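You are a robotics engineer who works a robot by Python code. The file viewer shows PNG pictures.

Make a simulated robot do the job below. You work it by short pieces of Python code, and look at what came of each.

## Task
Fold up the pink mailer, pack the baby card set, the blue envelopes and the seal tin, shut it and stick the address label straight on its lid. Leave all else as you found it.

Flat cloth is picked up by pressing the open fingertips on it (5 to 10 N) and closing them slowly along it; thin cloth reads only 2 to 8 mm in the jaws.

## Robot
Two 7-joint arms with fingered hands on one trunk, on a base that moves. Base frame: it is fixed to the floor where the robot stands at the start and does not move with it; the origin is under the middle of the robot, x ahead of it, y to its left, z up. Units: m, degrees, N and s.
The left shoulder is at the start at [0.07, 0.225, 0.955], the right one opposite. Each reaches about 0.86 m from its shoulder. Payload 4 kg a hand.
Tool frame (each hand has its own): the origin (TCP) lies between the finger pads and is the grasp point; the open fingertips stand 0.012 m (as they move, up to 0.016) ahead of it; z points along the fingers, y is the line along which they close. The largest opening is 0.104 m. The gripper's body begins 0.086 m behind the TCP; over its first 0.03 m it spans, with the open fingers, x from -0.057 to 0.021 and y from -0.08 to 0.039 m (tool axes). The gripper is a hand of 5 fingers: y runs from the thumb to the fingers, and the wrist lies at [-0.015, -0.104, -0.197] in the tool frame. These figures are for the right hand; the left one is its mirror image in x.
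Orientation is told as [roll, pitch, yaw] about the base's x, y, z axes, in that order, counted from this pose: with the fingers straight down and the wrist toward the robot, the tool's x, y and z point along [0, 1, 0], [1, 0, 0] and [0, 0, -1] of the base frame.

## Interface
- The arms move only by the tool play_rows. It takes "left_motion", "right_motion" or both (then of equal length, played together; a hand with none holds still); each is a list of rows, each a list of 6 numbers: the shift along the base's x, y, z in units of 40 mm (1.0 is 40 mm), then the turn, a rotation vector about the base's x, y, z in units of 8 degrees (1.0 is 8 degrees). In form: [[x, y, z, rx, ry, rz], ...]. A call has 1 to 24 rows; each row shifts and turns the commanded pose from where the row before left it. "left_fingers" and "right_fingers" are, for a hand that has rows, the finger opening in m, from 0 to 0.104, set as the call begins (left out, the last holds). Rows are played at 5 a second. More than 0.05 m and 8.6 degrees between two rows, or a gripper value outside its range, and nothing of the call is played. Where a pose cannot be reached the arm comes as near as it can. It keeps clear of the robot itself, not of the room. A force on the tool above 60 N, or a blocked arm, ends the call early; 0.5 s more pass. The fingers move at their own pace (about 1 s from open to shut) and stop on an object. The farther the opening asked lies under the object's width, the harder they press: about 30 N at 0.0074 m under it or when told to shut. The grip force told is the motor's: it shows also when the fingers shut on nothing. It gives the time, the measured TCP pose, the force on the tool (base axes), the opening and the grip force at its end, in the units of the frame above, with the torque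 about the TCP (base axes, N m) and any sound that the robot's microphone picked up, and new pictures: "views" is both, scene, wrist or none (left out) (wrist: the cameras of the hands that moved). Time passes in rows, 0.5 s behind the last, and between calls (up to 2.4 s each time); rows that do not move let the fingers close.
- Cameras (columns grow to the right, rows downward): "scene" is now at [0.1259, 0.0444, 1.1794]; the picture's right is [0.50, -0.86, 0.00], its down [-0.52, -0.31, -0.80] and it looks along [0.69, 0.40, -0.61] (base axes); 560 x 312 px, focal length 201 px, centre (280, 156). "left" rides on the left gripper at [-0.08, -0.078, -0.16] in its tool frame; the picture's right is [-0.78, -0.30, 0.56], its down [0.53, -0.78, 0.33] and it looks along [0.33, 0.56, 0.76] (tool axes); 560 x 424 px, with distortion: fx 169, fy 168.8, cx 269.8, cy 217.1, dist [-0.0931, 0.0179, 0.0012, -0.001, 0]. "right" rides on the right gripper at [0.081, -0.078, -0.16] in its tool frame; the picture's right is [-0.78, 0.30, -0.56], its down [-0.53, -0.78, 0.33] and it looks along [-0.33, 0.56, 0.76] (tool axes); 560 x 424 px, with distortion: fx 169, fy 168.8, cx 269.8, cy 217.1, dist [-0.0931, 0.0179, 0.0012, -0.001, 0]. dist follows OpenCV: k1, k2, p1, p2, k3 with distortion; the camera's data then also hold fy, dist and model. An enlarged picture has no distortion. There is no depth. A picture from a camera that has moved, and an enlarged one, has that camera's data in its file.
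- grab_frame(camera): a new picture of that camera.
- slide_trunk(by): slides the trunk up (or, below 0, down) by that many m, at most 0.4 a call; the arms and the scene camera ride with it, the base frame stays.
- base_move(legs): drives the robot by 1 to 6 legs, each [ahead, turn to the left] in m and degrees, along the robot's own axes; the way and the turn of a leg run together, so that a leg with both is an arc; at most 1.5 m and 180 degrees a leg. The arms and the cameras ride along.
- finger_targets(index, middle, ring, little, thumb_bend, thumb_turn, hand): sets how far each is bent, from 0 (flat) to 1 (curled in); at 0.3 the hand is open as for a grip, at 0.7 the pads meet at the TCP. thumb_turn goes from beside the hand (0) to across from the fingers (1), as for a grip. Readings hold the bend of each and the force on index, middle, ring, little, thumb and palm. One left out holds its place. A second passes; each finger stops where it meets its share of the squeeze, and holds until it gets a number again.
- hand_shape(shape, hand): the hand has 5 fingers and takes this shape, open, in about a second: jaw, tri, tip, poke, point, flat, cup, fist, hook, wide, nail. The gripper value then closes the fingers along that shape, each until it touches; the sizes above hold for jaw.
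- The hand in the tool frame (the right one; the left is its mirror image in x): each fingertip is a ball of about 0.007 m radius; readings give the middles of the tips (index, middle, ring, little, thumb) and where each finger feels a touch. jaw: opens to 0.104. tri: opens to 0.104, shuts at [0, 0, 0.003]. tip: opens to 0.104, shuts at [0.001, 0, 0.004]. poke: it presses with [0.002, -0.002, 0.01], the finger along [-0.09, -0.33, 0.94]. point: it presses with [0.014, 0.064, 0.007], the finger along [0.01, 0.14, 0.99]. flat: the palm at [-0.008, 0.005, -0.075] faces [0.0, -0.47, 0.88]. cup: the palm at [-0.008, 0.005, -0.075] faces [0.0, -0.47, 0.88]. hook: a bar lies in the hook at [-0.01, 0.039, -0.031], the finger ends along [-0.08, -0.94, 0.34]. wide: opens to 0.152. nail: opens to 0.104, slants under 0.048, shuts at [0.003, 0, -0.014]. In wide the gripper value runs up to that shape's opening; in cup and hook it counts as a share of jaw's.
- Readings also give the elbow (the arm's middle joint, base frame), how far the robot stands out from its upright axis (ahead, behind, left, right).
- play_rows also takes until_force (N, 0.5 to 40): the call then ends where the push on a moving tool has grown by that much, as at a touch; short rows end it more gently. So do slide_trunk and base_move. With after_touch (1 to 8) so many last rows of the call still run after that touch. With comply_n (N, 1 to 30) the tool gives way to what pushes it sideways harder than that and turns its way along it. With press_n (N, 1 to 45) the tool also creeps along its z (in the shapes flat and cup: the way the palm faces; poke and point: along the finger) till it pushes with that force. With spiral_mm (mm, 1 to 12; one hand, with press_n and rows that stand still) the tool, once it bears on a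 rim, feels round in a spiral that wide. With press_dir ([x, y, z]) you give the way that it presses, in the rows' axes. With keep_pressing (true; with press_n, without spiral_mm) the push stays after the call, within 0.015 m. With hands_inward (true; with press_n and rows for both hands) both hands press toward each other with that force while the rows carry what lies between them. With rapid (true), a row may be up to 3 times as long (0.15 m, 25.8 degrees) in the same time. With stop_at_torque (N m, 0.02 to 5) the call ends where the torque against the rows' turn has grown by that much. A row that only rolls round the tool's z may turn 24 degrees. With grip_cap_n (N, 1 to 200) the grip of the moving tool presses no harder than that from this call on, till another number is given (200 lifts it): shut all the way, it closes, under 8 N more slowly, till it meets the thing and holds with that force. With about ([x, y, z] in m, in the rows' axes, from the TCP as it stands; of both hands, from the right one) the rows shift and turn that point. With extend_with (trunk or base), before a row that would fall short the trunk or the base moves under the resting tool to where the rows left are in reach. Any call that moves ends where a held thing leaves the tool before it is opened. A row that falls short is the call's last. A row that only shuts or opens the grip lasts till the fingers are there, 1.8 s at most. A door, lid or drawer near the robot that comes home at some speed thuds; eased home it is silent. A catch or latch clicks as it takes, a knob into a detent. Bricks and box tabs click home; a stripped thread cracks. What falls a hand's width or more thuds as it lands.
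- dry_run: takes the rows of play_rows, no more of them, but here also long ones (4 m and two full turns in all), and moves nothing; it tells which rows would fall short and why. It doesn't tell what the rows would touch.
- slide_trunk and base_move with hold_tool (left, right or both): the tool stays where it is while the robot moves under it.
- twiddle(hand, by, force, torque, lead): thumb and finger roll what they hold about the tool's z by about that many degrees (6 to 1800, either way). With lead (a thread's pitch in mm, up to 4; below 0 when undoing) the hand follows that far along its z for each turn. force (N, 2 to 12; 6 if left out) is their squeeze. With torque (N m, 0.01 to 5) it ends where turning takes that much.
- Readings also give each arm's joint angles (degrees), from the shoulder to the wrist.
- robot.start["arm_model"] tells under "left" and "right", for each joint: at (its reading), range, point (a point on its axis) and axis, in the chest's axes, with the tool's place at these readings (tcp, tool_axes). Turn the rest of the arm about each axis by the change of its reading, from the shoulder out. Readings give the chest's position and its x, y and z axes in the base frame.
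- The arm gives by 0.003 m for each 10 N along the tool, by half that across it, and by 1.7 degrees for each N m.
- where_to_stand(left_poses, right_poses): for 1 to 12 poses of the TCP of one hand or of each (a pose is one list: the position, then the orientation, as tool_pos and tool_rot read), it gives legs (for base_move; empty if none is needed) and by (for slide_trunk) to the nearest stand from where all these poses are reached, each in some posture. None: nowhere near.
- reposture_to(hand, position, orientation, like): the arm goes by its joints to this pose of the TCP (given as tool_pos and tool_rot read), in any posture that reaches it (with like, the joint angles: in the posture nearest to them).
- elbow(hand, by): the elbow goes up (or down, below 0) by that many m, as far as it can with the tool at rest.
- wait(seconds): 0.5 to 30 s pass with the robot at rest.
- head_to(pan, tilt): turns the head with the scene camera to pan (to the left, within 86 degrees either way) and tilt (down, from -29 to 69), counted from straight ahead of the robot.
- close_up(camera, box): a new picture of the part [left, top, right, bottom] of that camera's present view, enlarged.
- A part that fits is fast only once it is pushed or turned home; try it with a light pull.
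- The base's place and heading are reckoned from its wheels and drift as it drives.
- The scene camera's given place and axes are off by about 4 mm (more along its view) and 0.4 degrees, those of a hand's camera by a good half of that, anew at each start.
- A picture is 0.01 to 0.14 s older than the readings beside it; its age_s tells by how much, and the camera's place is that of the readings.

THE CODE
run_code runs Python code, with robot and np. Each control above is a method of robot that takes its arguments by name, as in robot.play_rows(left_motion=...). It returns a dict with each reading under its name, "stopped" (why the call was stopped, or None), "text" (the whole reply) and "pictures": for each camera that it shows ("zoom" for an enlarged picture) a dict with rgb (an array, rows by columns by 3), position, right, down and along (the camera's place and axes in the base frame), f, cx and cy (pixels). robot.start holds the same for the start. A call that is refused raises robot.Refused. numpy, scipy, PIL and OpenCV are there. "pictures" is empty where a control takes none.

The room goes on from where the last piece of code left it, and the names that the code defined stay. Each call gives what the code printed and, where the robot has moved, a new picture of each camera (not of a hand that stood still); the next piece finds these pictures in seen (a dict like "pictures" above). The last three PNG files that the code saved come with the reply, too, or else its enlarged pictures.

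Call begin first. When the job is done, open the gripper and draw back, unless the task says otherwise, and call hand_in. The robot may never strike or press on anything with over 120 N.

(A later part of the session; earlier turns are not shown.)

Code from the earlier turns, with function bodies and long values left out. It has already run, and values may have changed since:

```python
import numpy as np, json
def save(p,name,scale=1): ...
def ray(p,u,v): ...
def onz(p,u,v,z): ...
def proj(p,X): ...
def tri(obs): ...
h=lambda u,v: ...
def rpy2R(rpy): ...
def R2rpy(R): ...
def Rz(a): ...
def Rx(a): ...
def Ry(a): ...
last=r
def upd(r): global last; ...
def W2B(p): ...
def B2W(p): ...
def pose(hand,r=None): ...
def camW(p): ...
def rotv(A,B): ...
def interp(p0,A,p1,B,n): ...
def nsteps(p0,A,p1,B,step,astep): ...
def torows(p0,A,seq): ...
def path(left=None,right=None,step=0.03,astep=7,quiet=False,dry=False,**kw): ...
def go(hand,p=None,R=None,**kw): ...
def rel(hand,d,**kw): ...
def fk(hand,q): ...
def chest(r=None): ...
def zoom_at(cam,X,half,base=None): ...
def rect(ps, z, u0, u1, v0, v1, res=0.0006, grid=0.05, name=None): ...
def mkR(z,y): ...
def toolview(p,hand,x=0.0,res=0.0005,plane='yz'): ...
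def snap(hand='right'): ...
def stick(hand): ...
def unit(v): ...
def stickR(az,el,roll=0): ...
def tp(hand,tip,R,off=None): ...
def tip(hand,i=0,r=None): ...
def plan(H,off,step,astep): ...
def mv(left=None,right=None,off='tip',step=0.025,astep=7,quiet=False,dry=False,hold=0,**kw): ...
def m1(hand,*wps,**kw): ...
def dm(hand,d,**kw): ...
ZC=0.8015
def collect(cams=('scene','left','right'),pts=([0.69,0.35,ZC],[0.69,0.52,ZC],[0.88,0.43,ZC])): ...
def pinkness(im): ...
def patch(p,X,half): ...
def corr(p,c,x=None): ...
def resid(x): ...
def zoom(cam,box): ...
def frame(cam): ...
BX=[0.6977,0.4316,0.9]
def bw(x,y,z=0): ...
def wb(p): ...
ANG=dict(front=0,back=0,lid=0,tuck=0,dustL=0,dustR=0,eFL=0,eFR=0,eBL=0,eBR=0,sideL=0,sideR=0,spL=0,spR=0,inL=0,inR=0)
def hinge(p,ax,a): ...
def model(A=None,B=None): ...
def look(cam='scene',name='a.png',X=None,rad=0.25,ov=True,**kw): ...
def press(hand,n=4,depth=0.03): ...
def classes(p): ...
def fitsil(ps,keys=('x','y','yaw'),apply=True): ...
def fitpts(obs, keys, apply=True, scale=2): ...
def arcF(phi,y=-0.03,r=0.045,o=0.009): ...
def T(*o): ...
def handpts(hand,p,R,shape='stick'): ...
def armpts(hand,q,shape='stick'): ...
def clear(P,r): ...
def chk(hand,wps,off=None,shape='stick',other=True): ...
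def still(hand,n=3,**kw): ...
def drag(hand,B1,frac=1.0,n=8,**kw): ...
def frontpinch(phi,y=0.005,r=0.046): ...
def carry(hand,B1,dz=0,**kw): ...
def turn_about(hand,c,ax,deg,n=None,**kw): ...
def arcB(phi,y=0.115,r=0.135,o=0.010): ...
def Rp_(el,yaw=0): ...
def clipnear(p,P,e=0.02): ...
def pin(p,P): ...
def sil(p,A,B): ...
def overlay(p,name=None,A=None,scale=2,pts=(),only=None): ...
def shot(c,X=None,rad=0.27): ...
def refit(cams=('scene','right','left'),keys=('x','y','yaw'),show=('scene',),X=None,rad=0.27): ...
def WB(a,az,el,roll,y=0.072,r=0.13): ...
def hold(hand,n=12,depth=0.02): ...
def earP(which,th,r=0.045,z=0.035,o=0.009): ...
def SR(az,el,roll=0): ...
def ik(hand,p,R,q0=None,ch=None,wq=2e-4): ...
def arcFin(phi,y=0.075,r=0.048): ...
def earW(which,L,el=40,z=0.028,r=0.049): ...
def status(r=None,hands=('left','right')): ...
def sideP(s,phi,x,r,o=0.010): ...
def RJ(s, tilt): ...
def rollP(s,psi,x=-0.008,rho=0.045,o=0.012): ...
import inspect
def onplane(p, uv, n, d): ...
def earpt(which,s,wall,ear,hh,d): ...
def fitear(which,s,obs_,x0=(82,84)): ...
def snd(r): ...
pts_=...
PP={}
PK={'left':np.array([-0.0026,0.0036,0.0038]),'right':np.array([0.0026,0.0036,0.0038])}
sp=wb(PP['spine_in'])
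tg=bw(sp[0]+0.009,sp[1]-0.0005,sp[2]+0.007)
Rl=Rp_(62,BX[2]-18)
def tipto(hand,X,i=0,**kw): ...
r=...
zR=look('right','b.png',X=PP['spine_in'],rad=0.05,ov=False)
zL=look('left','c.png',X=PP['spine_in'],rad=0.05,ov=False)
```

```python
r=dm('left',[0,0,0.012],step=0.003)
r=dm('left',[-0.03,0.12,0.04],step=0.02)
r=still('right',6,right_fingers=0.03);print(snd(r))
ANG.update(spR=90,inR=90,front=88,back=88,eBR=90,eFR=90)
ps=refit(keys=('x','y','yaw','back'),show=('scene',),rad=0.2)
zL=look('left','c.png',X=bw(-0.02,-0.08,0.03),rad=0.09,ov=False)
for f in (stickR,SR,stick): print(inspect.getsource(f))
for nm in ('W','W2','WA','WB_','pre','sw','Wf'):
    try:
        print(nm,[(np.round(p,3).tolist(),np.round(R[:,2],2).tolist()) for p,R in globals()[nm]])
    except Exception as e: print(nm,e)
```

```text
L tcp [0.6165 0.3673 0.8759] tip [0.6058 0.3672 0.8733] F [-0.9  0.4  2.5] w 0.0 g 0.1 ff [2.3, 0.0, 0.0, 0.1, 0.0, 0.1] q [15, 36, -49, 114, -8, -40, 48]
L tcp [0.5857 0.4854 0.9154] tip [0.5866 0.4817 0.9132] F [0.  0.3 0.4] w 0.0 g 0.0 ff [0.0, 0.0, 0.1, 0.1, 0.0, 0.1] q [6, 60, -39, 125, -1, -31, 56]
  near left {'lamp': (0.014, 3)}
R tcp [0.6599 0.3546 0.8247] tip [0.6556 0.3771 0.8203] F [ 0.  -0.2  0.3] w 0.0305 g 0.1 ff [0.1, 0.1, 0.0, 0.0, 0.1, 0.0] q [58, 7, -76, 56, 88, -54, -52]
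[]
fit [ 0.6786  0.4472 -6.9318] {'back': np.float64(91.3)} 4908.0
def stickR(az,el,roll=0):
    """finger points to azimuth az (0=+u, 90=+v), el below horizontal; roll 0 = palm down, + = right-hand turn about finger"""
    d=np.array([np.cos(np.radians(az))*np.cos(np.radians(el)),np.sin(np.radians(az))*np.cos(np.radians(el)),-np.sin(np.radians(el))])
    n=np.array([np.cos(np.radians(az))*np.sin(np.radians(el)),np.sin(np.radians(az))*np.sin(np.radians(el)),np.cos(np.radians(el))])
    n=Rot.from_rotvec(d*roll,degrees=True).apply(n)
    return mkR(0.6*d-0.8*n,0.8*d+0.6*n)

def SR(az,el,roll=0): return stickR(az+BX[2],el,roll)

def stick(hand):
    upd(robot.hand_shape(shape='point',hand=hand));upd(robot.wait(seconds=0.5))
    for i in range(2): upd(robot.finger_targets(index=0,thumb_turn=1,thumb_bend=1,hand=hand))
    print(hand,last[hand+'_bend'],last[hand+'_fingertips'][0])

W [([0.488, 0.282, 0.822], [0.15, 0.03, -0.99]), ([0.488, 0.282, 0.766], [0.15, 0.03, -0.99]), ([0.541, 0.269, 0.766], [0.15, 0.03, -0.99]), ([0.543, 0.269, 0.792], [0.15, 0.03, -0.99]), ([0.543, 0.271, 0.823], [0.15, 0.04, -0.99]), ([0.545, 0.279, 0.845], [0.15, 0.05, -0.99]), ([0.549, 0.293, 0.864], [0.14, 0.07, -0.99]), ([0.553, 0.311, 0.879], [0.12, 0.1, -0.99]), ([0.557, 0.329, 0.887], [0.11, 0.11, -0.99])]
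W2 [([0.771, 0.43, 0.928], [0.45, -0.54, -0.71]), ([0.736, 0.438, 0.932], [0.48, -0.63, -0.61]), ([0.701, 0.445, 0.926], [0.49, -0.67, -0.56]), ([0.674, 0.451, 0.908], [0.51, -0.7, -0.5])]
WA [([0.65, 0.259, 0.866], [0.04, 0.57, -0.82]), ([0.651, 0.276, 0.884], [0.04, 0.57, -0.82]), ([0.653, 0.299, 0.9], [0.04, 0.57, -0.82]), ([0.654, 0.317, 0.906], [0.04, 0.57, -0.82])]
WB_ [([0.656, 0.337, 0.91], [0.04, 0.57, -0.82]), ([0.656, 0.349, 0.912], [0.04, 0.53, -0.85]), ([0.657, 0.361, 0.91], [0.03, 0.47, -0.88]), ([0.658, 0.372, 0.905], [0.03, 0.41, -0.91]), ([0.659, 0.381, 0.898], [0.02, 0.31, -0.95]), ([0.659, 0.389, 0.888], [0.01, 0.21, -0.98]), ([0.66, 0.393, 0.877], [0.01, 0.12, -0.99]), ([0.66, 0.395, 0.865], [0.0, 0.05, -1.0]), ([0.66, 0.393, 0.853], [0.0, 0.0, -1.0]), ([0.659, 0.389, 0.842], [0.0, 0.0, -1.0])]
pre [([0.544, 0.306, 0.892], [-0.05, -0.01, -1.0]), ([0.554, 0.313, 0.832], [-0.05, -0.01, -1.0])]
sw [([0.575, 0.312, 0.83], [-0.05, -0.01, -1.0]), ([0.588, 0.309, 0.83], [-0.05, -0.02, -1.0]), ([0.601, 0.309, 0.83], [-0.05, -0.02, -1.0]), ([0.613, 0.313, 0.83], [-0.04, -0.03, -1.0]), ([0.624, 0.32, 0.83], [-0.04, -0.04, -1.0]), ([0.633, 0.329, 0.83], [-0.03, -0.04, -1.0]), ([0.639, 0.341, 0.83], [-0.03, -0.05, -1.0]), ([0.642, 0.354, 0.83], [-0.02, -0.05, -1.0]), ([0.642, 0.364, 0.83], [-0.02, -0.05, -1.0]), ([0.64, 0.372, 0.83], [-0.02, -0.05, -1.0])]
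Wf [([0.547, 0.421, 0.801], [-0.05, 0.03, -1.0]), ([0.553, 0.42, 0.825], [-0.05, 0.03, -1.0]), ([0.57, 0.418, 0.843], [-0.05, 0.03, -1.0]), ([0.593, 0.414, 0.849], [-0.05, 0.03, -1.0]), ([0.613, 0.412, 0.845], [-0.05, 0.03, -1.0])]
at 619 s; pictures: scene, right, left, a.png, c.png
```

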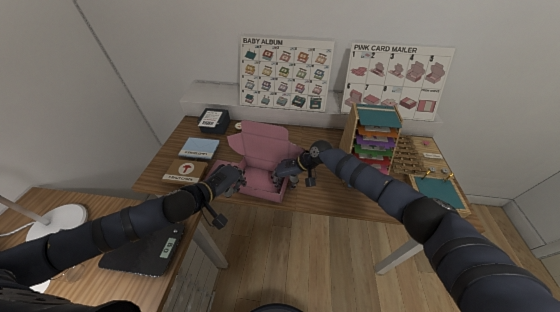

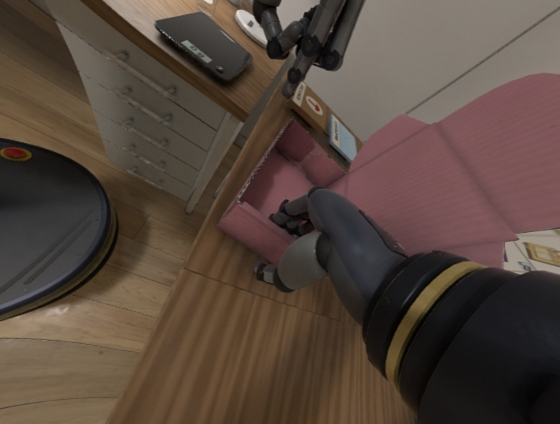

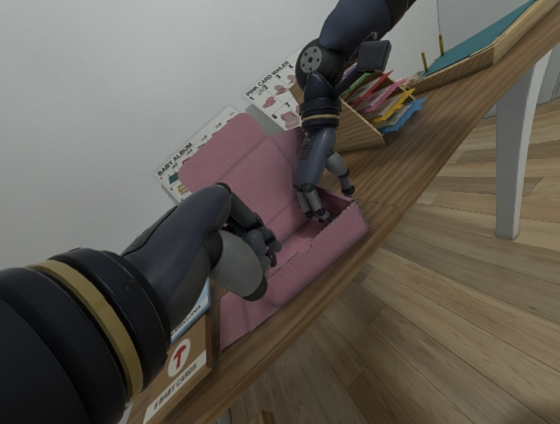

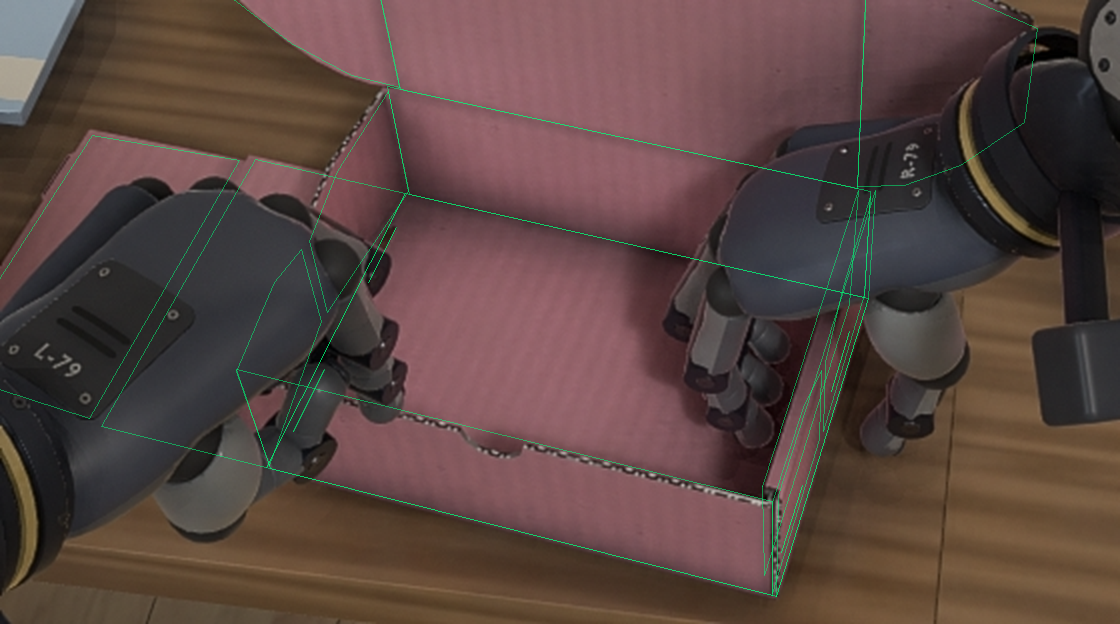

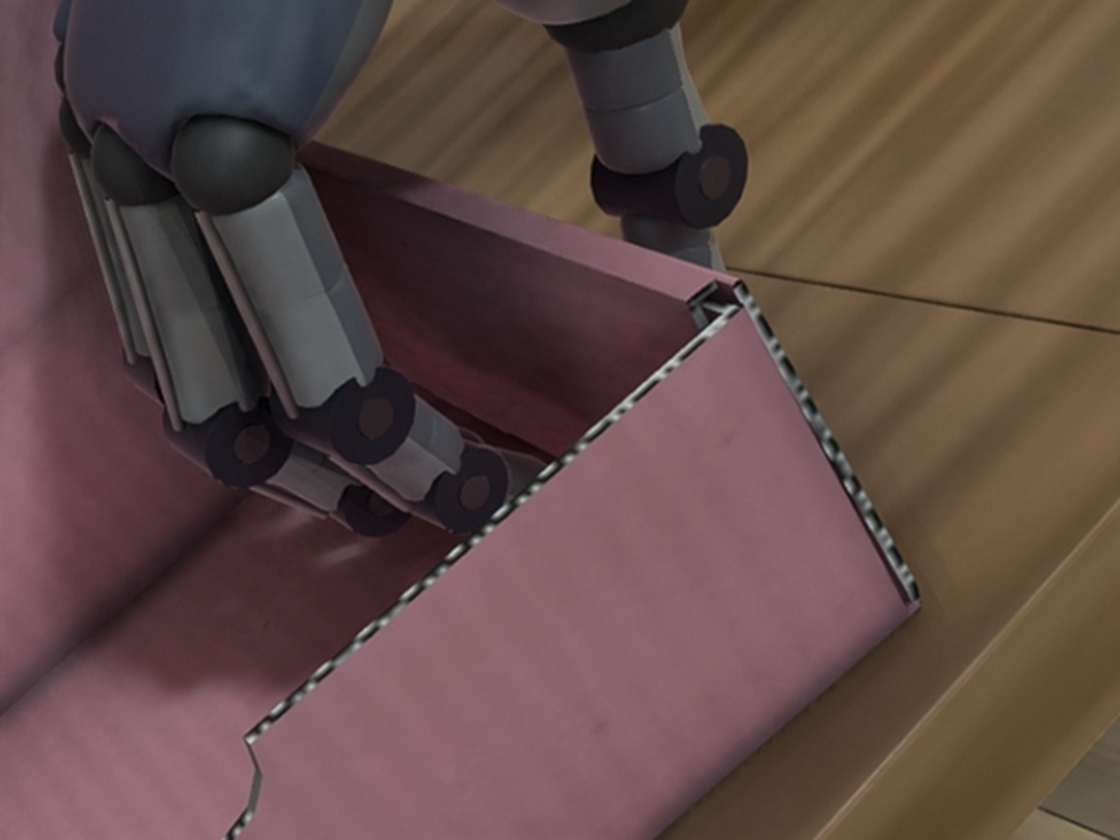

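```python
r=upd(robot.elbow(hand='left',by=-0.15));status(r,['left'])
print(wb(pose('right')[0]).round(4))
p,R=pose('right');loc=wb(p)
r=m1('right',(bw(-0.008,-0.0925,0.030),R),off='tcp',step=0.004,hold=1)
r=still('right',8,right_fingers=0.0,grip_cap_n=22)
p,R=pose('right');loc=wb(p);print(loc.round(4))
B1=np.array([0.628,0.395,2.0]);p1=np.array([B1[0],B1[1],ZC])+Rz(B1[2])@loc
chk('right',[(p,R),(p1,Rz(B1[2]-BX[2])@R)],off=np.zeros(3),shape='x')
```

```text
L tcp [0.586  0.4854 0.915 ] tip [0.5869 0.4816 0.9128] F [ 0.2  0.1 -0.9] w 0.0 g 0.0 ff [0.0, 0.0, 0.0, 0.0, 0.1, 0.1] q [-12, 14, 4, 124, 38, -50, -22]
[-0.0075 -0.0939  0.023 ]
R tcp [0.6592 0.3552 0.8309] tip [0.6548 0.3778 0.8265] F [-0.2 -0.   0.1] w 0.0305 g 0.1 ff [0.0, 0.1, 0.1, 0.1, 0.1, 0.0] q [59, 8, -76, 57, 88, -54, -51]
R tcp [0.6594 0.3553 0.8308] tip [0.6565 0.3623 0.8269] F [-0.1  0.1  0.1] w 0.0005 g 21.4 ff [13.9, 3.8, 1.5, 0.0, 19.2, 0.1] q [59, 8, -76, 57, 88, -54, -51]
[-0.008  -0.0935  0.0293]
[0.659 0.355 0.831] [59, 8, -76, 58, 88, -54, -51] err 0.000 0.0 {} other 0.134
[0.623 0.301 0.831] [57, 18, -76, 69, 91, -58, -58] err 0.000 0.0 {} other 0.160
at 624 s; pictures: scene, right
```

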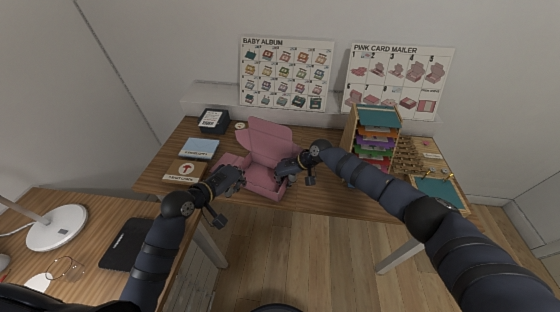

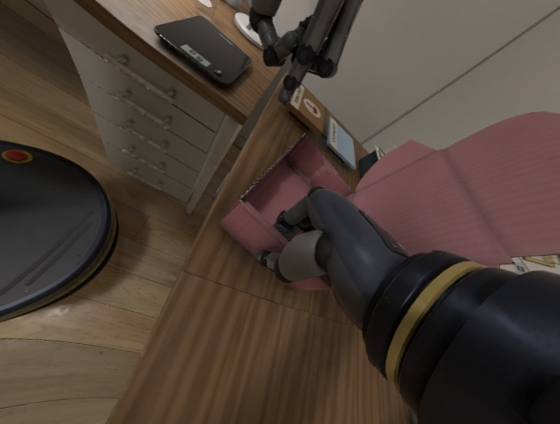

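```python
p,R=pose('right')
BX[2]=-16; c0=p-Rz(BX[2])@np.array([-0.008,-0.0925,0.03]); BX[0],BX[1]=c0[0],c0[1]
ps=refit(keys=('x','y','yaw'),show=('scene',),rad=0.27)
loc=wb(p);print(loc.round(4))
B1=np.array([0.628,0.395,1.0]);p1=np.array([B1[0],B1[1],ZC])+Rz(B1[2])@loc
chk('right',[(p,R),(p1,Rz(B1[2]-BX[2])@R)],off=np.zeros(3),shape='x')
```

```text
fit [  0.6938   0.4423 -16.2014] {} 6624.0
[-0.0088 -0.0932  0.0293]
[0.659 0.355 0.831] [59, 8, -76, 58, 88, -54, -51] err 0.000 0.0 {} other 0.134
[0.621 0.302 0.831] [57, 16, -75, 65, 94, -64, -68] err 0.000 0.0 {} other 0.160
at 624 s; pictures: a.png
```

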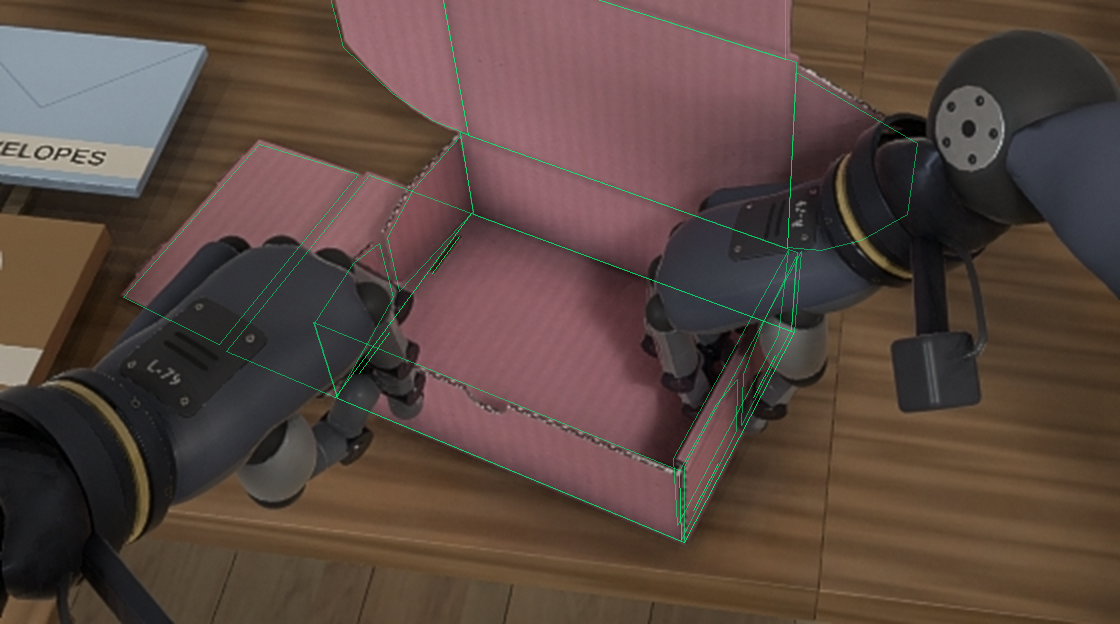

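```python
r=dm('left',[-0.09,0.04,0.03],step=0.025)
stick('left')
carry('right',B1,dz=0.0005)
ps=refit(keys=('x','y','yaw'),show=('scene',),rad=0.3)
```

```text
L tcp [0.4962 0.5267 0.946 ] tip [0.4971 0.523  0.9438] F [0.  0.8 0.4] w 0.0 g 0.1 ff [0.0, 0.1, 0.1, 0.1, 0.1, 0.0] q [-31, 19, 16, 139, 49, -48, -24]
left [0.02, 1.0, 1.0, 1.0, 1.0, 0.93] [-0.0114, 0.0938, -0.0196]
R tcp [0.6217 0.3034 0.8303] tip [0.6139 0.3078 0.826 ] F [-0.2  0.1 -0. ] w 0.0002 g 22.0 ff [13.4, 2.7, 3.7, 0.4, 20.0, 0.0] q [57, 15, -74, 64, 94, -64, -68]
fit [0.6182 0.395  8.3892] {} 7884.0
at 633 s; pictures: scene, right, left, a.png
```

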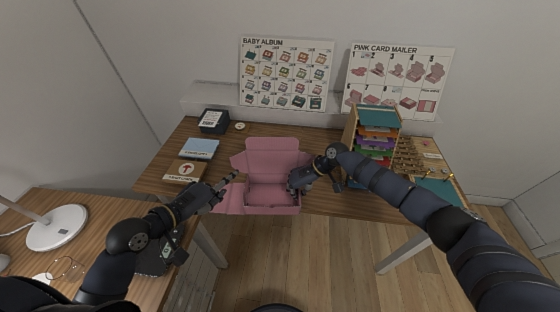

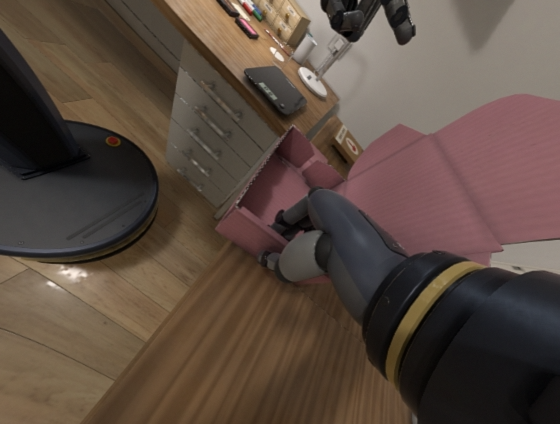

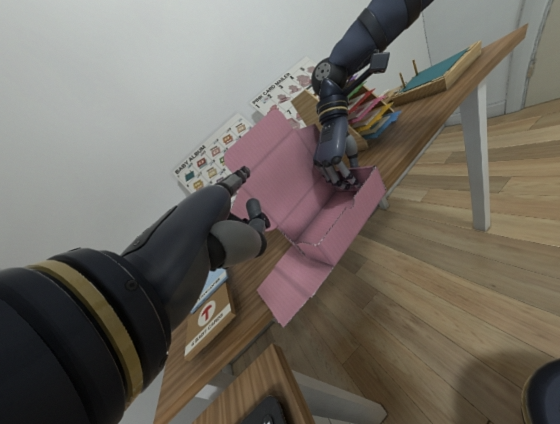

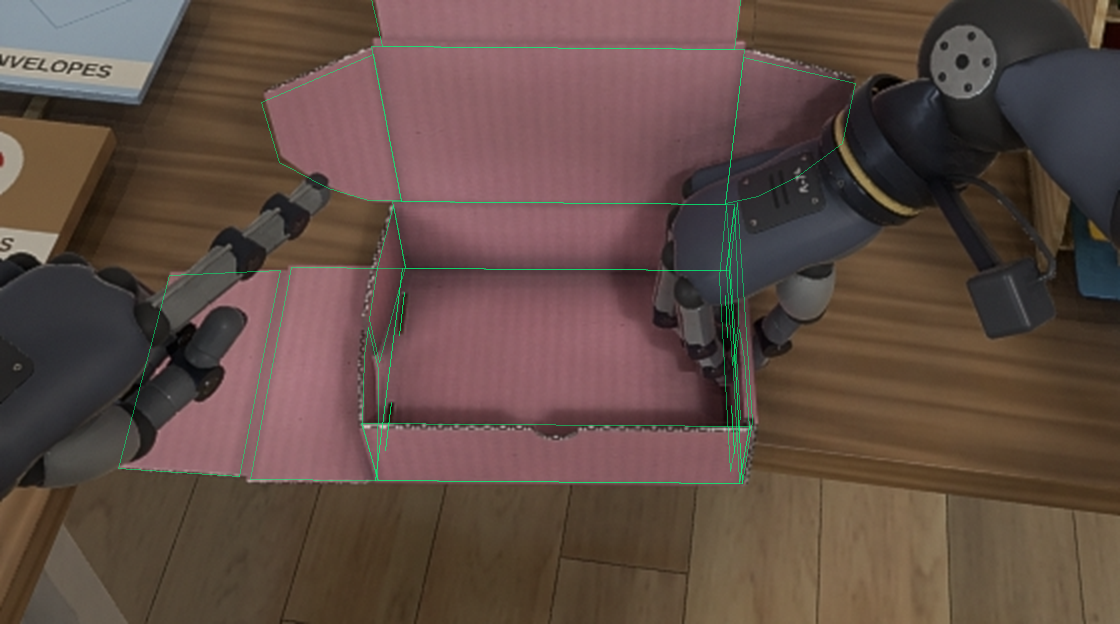

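```python
r=hold('right',8)
ps=refit(keys=('x','y','yaw'),show=(),rad=0.3)
Rs_=SR(-12,28)
pre=[(bw(-0.11,0.178,0.06),Rs_),(bw(-0.11,0.178,-0.032),Rs_),(bw(-0.054,0.180,-0.032),Rs_)]
W=[(sideP(1,ph,-0.054,0.085),Rs_) for ph in (0,20,35,50,65,78,88)]
chk('left',pre+W)
print(last['left_fingertips'])
```

```text
R tcp [0.6222 0.3035 0.8301] tip [0.6133 0.3067 0.8266] F [ 0.5 -0.3  1. ] w 0.0002 g 21.6 ff [15.4, 2.2, 3.5, 1.0, 21.9, 0.0] q [57, 15, -74, 64, 94, -64, -68]
  >> stopped in row 2 (right hand): the force on the tool changed by as much as was asked; the commanded pose now lies on the row's line, as far along as the tool got ["stopped in row 2 (right hand): the force on the tool changed by as much as was asked; the commanded pose now lies on the row's line, as far along as the tool got"]
R tcp [0.6237 0.3025 0.8298] tip [0.6139 0.3063 0.8262] F [-0.5 -1.5  6.9] w 0.0002 g 22.0 ff [13.8, 2.8, 4.0, 0.4, 22.4, 0.0] q [57, 15, -74, 64, 94, -64, -69]
fit [0.6173 0.3946 8.3833] {} 7415.0
[0.483 0.555 0.861] [-45, -2, 18, 136, 26, -48, -21] err 0.000 0.0 {} other 0.245
[0.483 0.555 0.77 ] [-42, 0, 14, 118, 29, -33, -27] err 0.000 0.0 {'desk': (0.04, 29)} other 0.275
[0.538 0.565 0.77 ] [-32, 1, 15, 114, 26, -39, -24] err 0.000 0.0 {'table': (0.039, 22), 'desk': (0.03, 29)} other 0.264
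[0.538 0.564 0.792] [-33, 1, 16, 118, 25, -43, -23] err 0.000 0.0 {'table': (0.039, 22)} other 0.254
[0.538 0.563 0.821] [-33, 0, 16, 124, 24, -48, -21] err 0.000 0.0 {} other 0.241
[0.539 0.555 0.842] [-33, -1, 16, 128, 22, -52, -19] err 0.000 0.0 {} other 0.227
[0.541 0.542 0.86 ] [-32, -3, 15, 131, 19, -55, -18] err 0.000 0.0 {} other 0.210
[0.544 0.525 0.874] [-32, -5, 13, 134, 15, -58, -17] err 0.000 0.0 {} other 0.191
[0.546 0.507 0.883] [-31, -6, 9, 136, 10, -59, -14] err 0.000 0.0 {} other 0.173
[0.548 0.493 0.886] [-31, -8, 7, 136, 7, -60, -14] err 0.000 0.0 {} other 0.158
[[-0.0113, 0.0987, -0.0267], [0.0086, -0.0067, -0.0573], [0.0247, -0.0093, -0.0633], [0.037, -0.0091, -0.0662], [-0.0125, 0.0366, -0.0341]]
at 636 s; pictures: scene, 979_zoom.png, 981_zoom.png, 983_zoom.png
```

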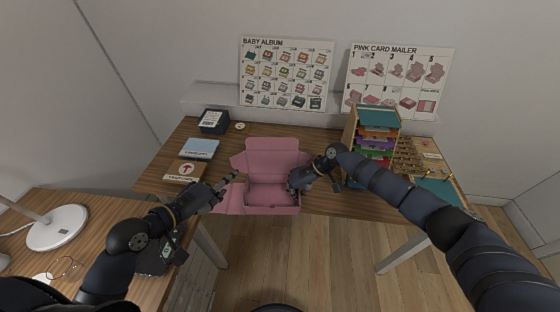

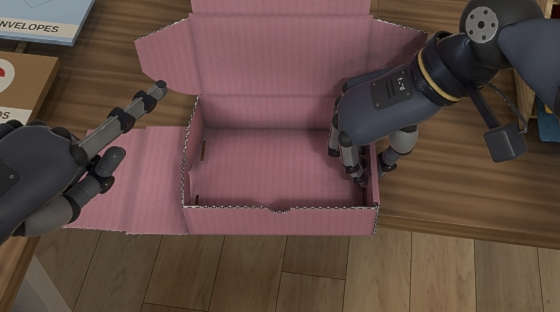

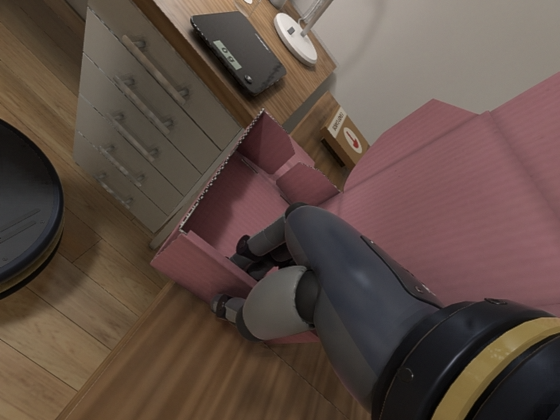

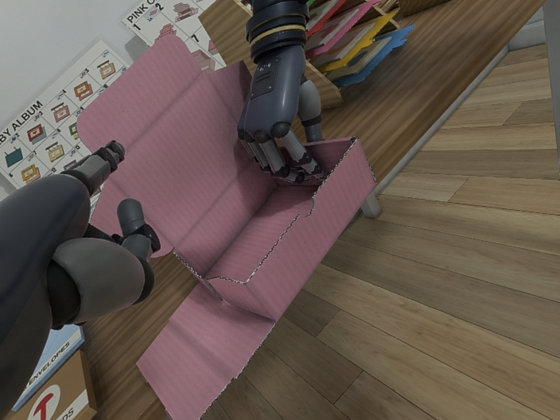

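```python
pre=[(bw(-0.10,0.178,0.06),Rs_),(bw(-0.095,0.178,-0.024),Rs_),(bw(-0.052,0.178,-0.024),Rs_)]
W=[(sideP(1,ph,-0.052,0.083),Rs_) for ph in (0,10,20,35,50,65,78,88)]
r=m1('left',*pre,step=0.02,hold=1)
print(wb(tip('left',0)).round(4))
r=m1('left',*W[:3],step=0.006,hold=1);print(wb(tip('left',0)).round(4))
r=m1('left',*W[3:5],step=0.006,hold=1);print(wb(tip('left',0)).round(4))
ANG['sideL']=50
look('scene','a.png',X=bw(0,0.08,0.04),rad=0.17)
look('left','b.png',X=bw(-0.03,0.11,0.04),rad=0.1,ov=False)
```

```text
L tcp [0.4524 0.5798 0.7365] tip [0.5448 0.5624 0.7782] F [ 0.1 -0.   1. ] w 0.0476 g 0.0 ff [0.0, 0.0, 0.1, 0.1, 0.0, 0.0] q [-34, 15, 5, 115, 16, -36, -1]
[-0.0472  0.1766 -0.0233]
L tcp [0.447  0.5793 0.7835] tip [0.5414 0.5619 0.8298] F [-0.5  0.2 -0.5] w 0.0496 g 0.3 ff [0.5, 0.0, 0.0, 0.1, 0.1, 0.0] q [-36, 15, 8, 124, 16, -43, 1]
[-0.0507  0.1767  0.0283]
L tcp [0.4549 0.5586 0.8195] tip [0.5455 0.5348 0.8592] F [-1.5 -1.  -0.5] w 0.0461 g 0.2 ff [1.0, 0.1, 0.0, 0.0, 0.0, 0.0] q [-34, 13, 6, 131, 13, -51, 2]
[-0.0506  0.1492  0.0577]
at 645 s; pictures: scene, left, a.png, b.png
```

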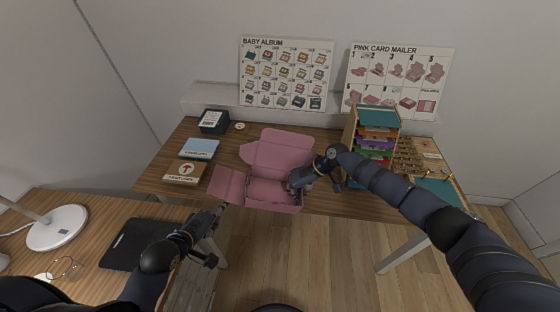

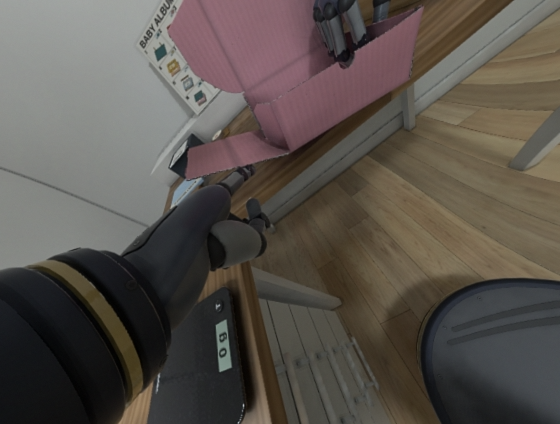

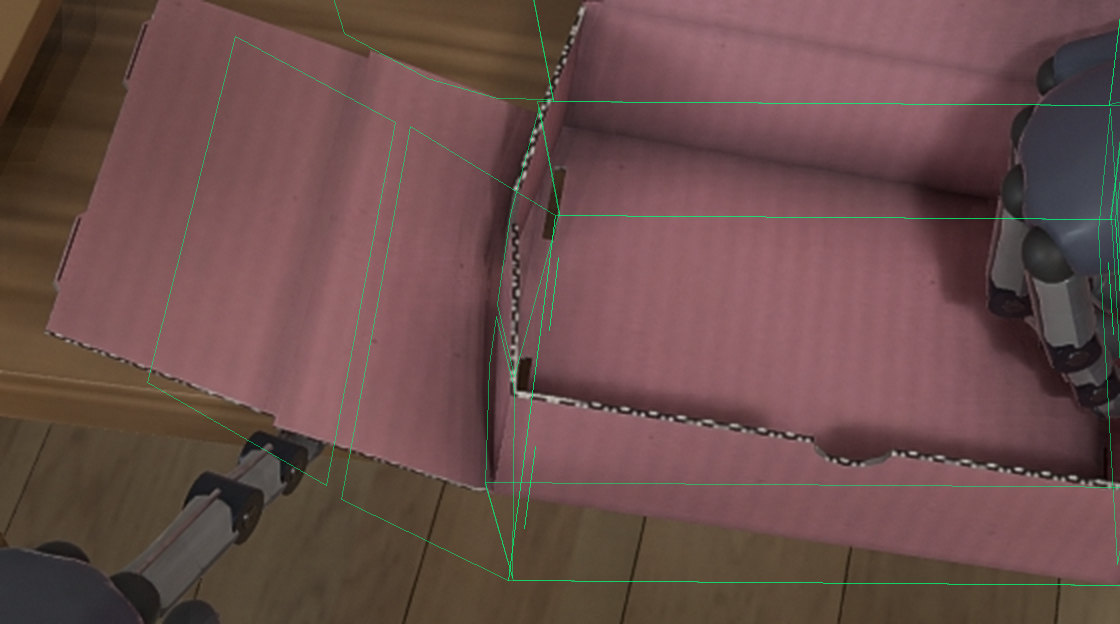

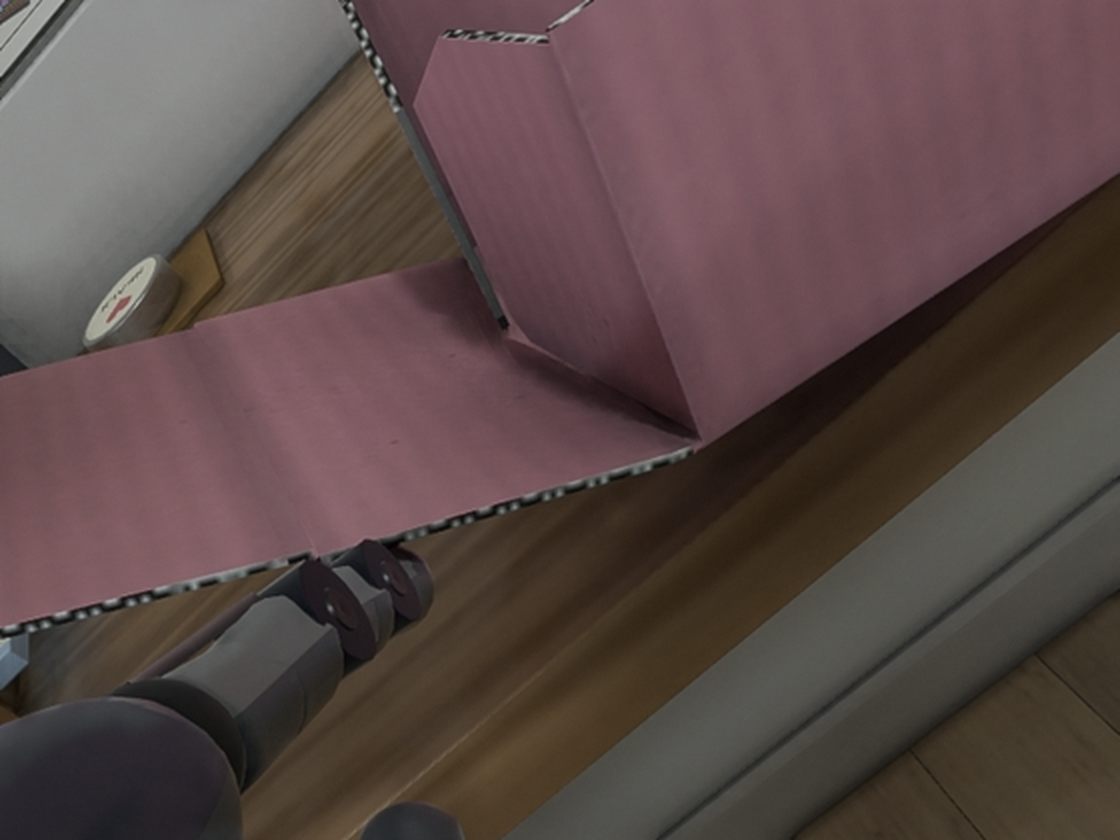

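```python
r=m1('left',W[3],W[2],W[1],W[0],pre[2],step=0.006,hold=1)
r=m1('left',pre[1],pre[0],step=0.015,hold=1)
ANG['sideL']=5
ps=refit(keys=('x','y','yaw','sideL'),show=('scene',),rad=0.22)
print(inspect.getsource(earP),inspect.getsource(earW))
zL=look('left','b.png',X=bw(0,0.10,0.03),rad=0.1,ov=False)
zR=look('right','c.png',X=bw(0,0.10,0.03),rad=0.1,ov=False)
```

```text
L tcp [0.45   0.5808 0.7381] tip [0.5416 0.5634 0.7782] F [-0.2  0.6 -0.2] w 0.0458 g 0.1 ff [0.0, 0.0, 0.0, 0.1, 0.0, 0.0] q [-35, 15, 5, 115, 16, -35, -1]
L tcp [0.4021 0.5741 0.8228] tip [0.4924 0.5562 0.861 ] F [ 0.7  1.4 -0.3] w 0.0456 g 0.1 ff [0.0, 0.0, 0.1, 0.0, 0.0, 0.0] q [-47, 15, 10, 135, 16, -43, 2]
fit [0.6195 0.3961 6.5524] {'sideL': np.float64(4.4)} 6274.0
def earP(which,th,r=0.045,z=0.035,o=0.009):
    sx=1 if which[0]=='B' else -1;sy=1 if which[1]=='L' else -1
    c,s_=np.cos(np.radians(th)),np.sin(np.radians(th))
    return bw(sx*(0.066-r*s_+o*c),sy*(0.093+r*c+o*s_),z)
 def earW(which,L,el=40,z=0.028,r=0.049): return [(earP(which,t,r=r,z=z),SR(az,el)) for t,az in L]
at 651 s; pictures: scene, left, a.png, b.png, c.png
```

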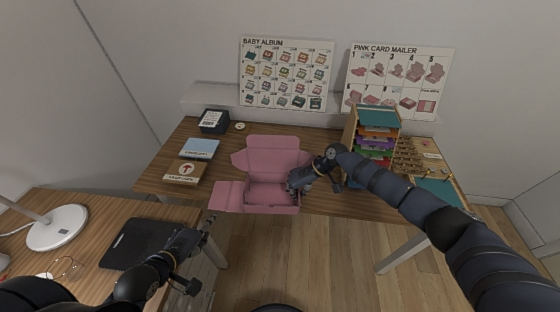

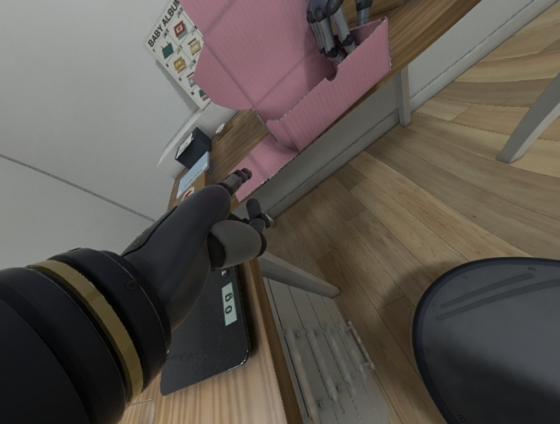

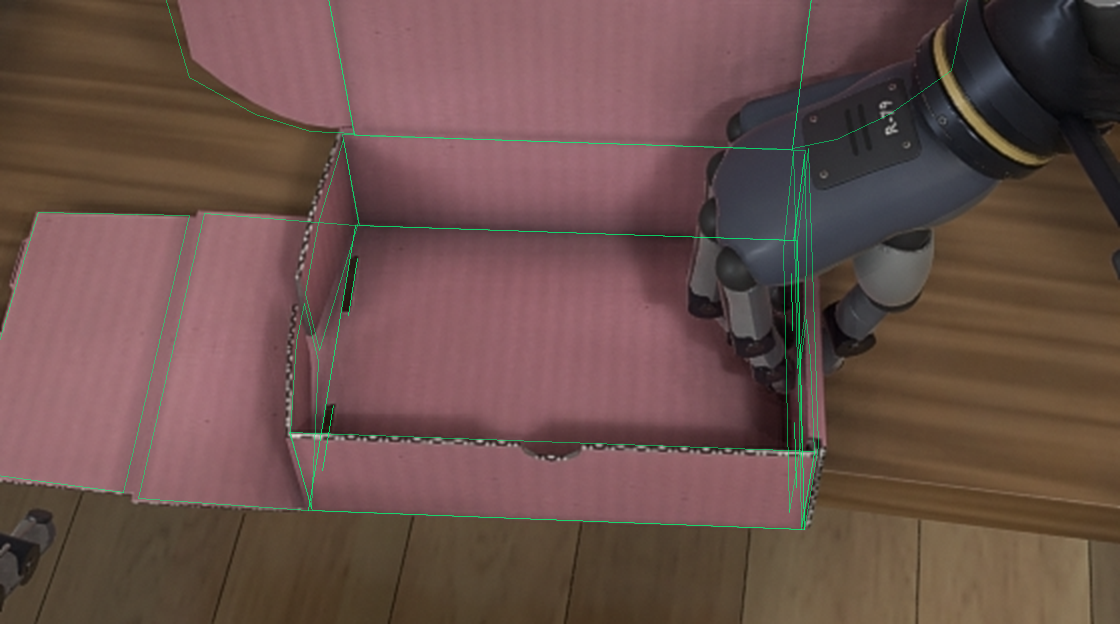

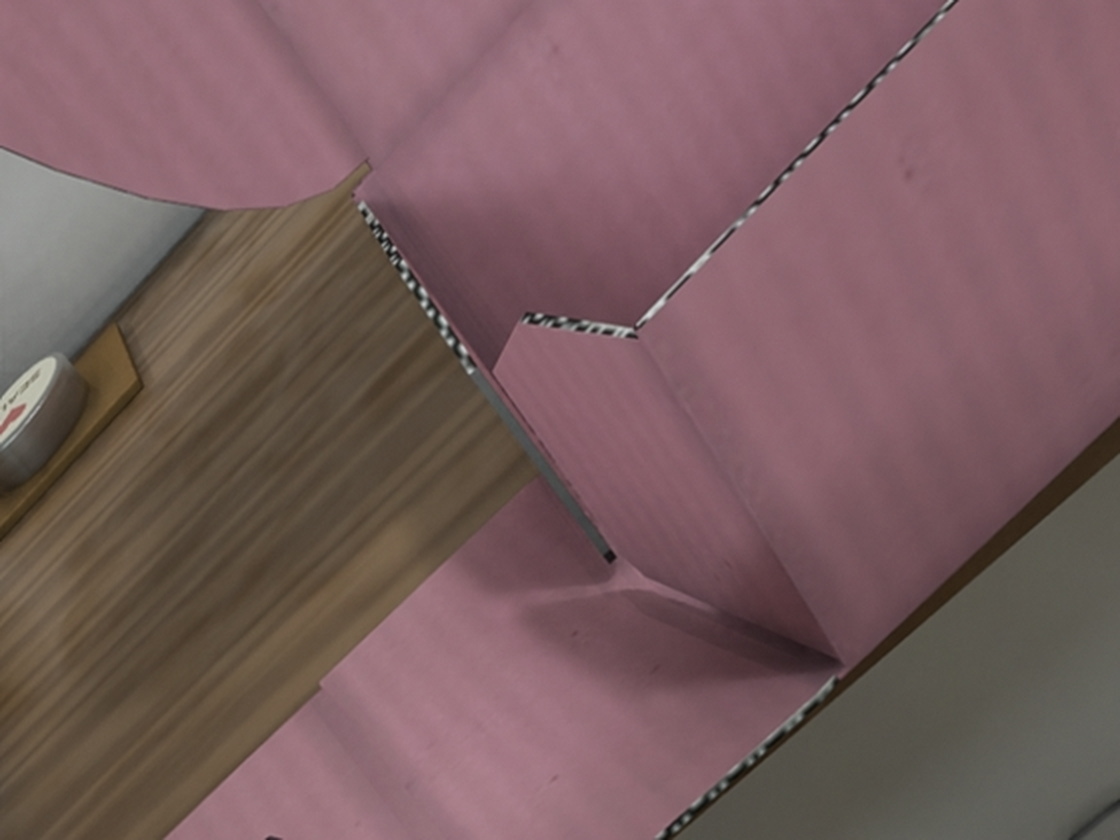

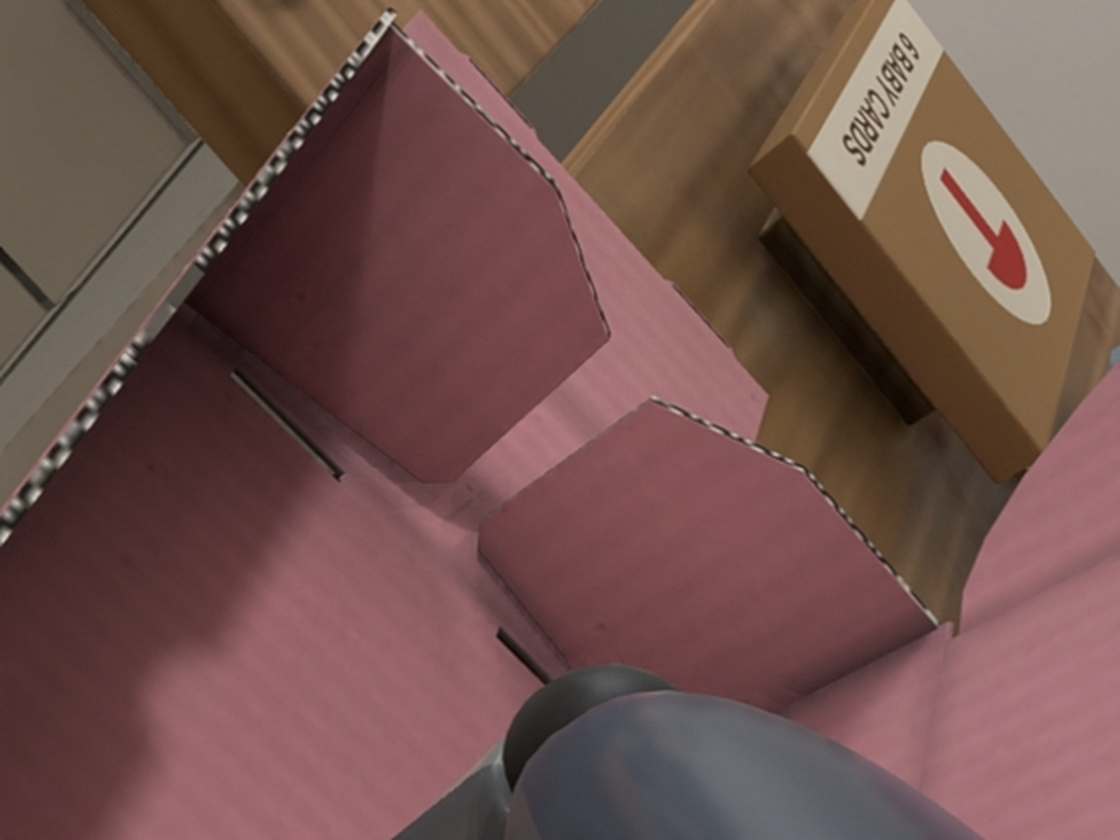

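```python
WF=[(bw(-0.025,0.135,0.085),SR(-62,42)),(bw(-0.022,0.125,0.032),SR(-62,42))]+earW('FL',[(80,-62),(100,-62),(120,-62),(135,-62)],el=42,z=0.03,r=0.047)
WBk=[(bw(0.022,0.125,0.032),SR(-55,42))]+earW('BL',[(78,-55),(100,-55),(120,-55),(135,-55)],el=42,z=0.03,r=0.047)
chk('left',WF+WBk)
```

```text
[0.579 0.527 0.886] [-1, 47, -1, 109, 68, -76, -40] err 0.000 0.0 {'lamp': (0.03, 3)} other 0.183
[0.583 0.518 0.834] [-1, 43, -6, 103, 64, -71, -44] err 0.000 0.0 {'table': (0.026, 22)} other 0.185
[0.586 0.503 0.832] [0, 42, -7, 103, 62, -71, -42] err 0.000 0.0 {'table': (0.023, 22)} other 0.172
[0.591 0.487 0.832] [1, 40, -9, 104, 60, -71, -40] err 0.000 0.0 {'table': (0.023, 22)} other 0.157
[0.59  0.471 0.832] [2, 39, -11, 105, 58, -72, -38] err 0.000 0.0 {'table': (0.023, 22)} other 0.143
[0.586 0.459 0.832] [2, 38, -11, 106, 56, -72, -37] err 0.000 0.0 {'table': (0.023, 22)} other 0.133
[0.627 0.523 0.834] [4, 40, -7, 99, 59, -71, -38] err 0.000 0.0 {'table': (0.025, 22)} other 0.183
[0.629 0.509 0.832] [5, 39, -8, 99, 58, -71, -37] err 0.000 0.0 {'table': (0.023, 22)} other 0.171
[0.627 0.491 0.832] [5, 37, -10, 101, 55, -71, -34] err 0.000 0.0 {'table': (0.023, 22)} other 0.155
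[0.631 0.475 0.832] [6, 36, -11, 101, 53, -71, -32] err 0.000 0.0 {'table': (0.023, 22)} other 0.140
[0.638 0.465 0.832] [8, 34, -13, 100, 52, -72, -32] err 0.000 0.0 {'table': (0.023, 22)} other 0.131
at 651 s; pictures: none, as the robot has not moved
```

```python
WF=[(bw(-0.06,0.15,0.06),SR(-35,36)),(bw(-0.024,0.128,0.04),SR(-52,42))]+earW('FL',[(80,-55),(100,-58),(120,-60),(135,-60)],el=42,z=0.03,r=0.047)
r=m1('left',WF[0],step=0.02)
r=m1('left',WF[1],step=0.015,hold=1)
r=m1('left',*WF[2:],step=0.006,hold=6)
look('right','a.png',X=bw(0,0.08,0.03),rad=0.1,ov=False)
r=m1('left',*WF[1:-1][::-1],step=0.01,hold=1)
look('right','b.png',X=bw(0,0.08,0.03),rad=0.1,ov=False)
ps=refit(keys=('x','y','yaw'),show=(),rad=0.22)
look('scene','c.png',X=bw(0,0.05,0.03),rad=0.16)
```

```text
L tcp [0.4617 0.5931 0.8341] tip [0.5405 0.5373 0.8589] F [-0.2  0.2 -0.5] w 0.0456 g 0.0 ff [0.0, 0.0, 0.0, 0.0, 0.1, 0.0] q [-30, 44, 6, 125, 46, -53, -8]
  near left {'lamp': (0.011, 3)}
L tcp [0.5223 0.5991 0.8273] tip [0.5826 0.5211 0.8423] F [ 0.5  0.1 -0.4] w 0.0456 g 0.1 ff [0.0, 0.0, 0.0, 0.1, 0.1, 0.0] q [-6, 51, -10, 110, 62, -60, -26]
  near left {'lamp': (0.012, 3)}
L tcp [0.5377 0.5457 0.815 ] tip [0.5892 0.4544 0.8381] F [ 0.2  0.3 -0.3] w 0.0506 g 0.4 ff [0.4, 0.0, 0.0, 0.1, 0.0, 0.0] q [3, 45, -19, 107, 58, -64, -29]
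L tcp [0.5216 0.5979 0.8254] tip [0.5817 0.5192 0.8415] F [-0.7 -0.1  0.6] w 0.0451 g 0.0 ff [0.1, 0.1, 0.0, 0.1, 0.1, 0.0] q [-6, 51, -10, 110, 62, -61, -26]
  near left {'lamp': (0.014, 3)}
fit [0.6194 0.3961 6.3981] {} 6900.0
at 661 s; pictures: scene, left, a.png, b.png, c.png
```

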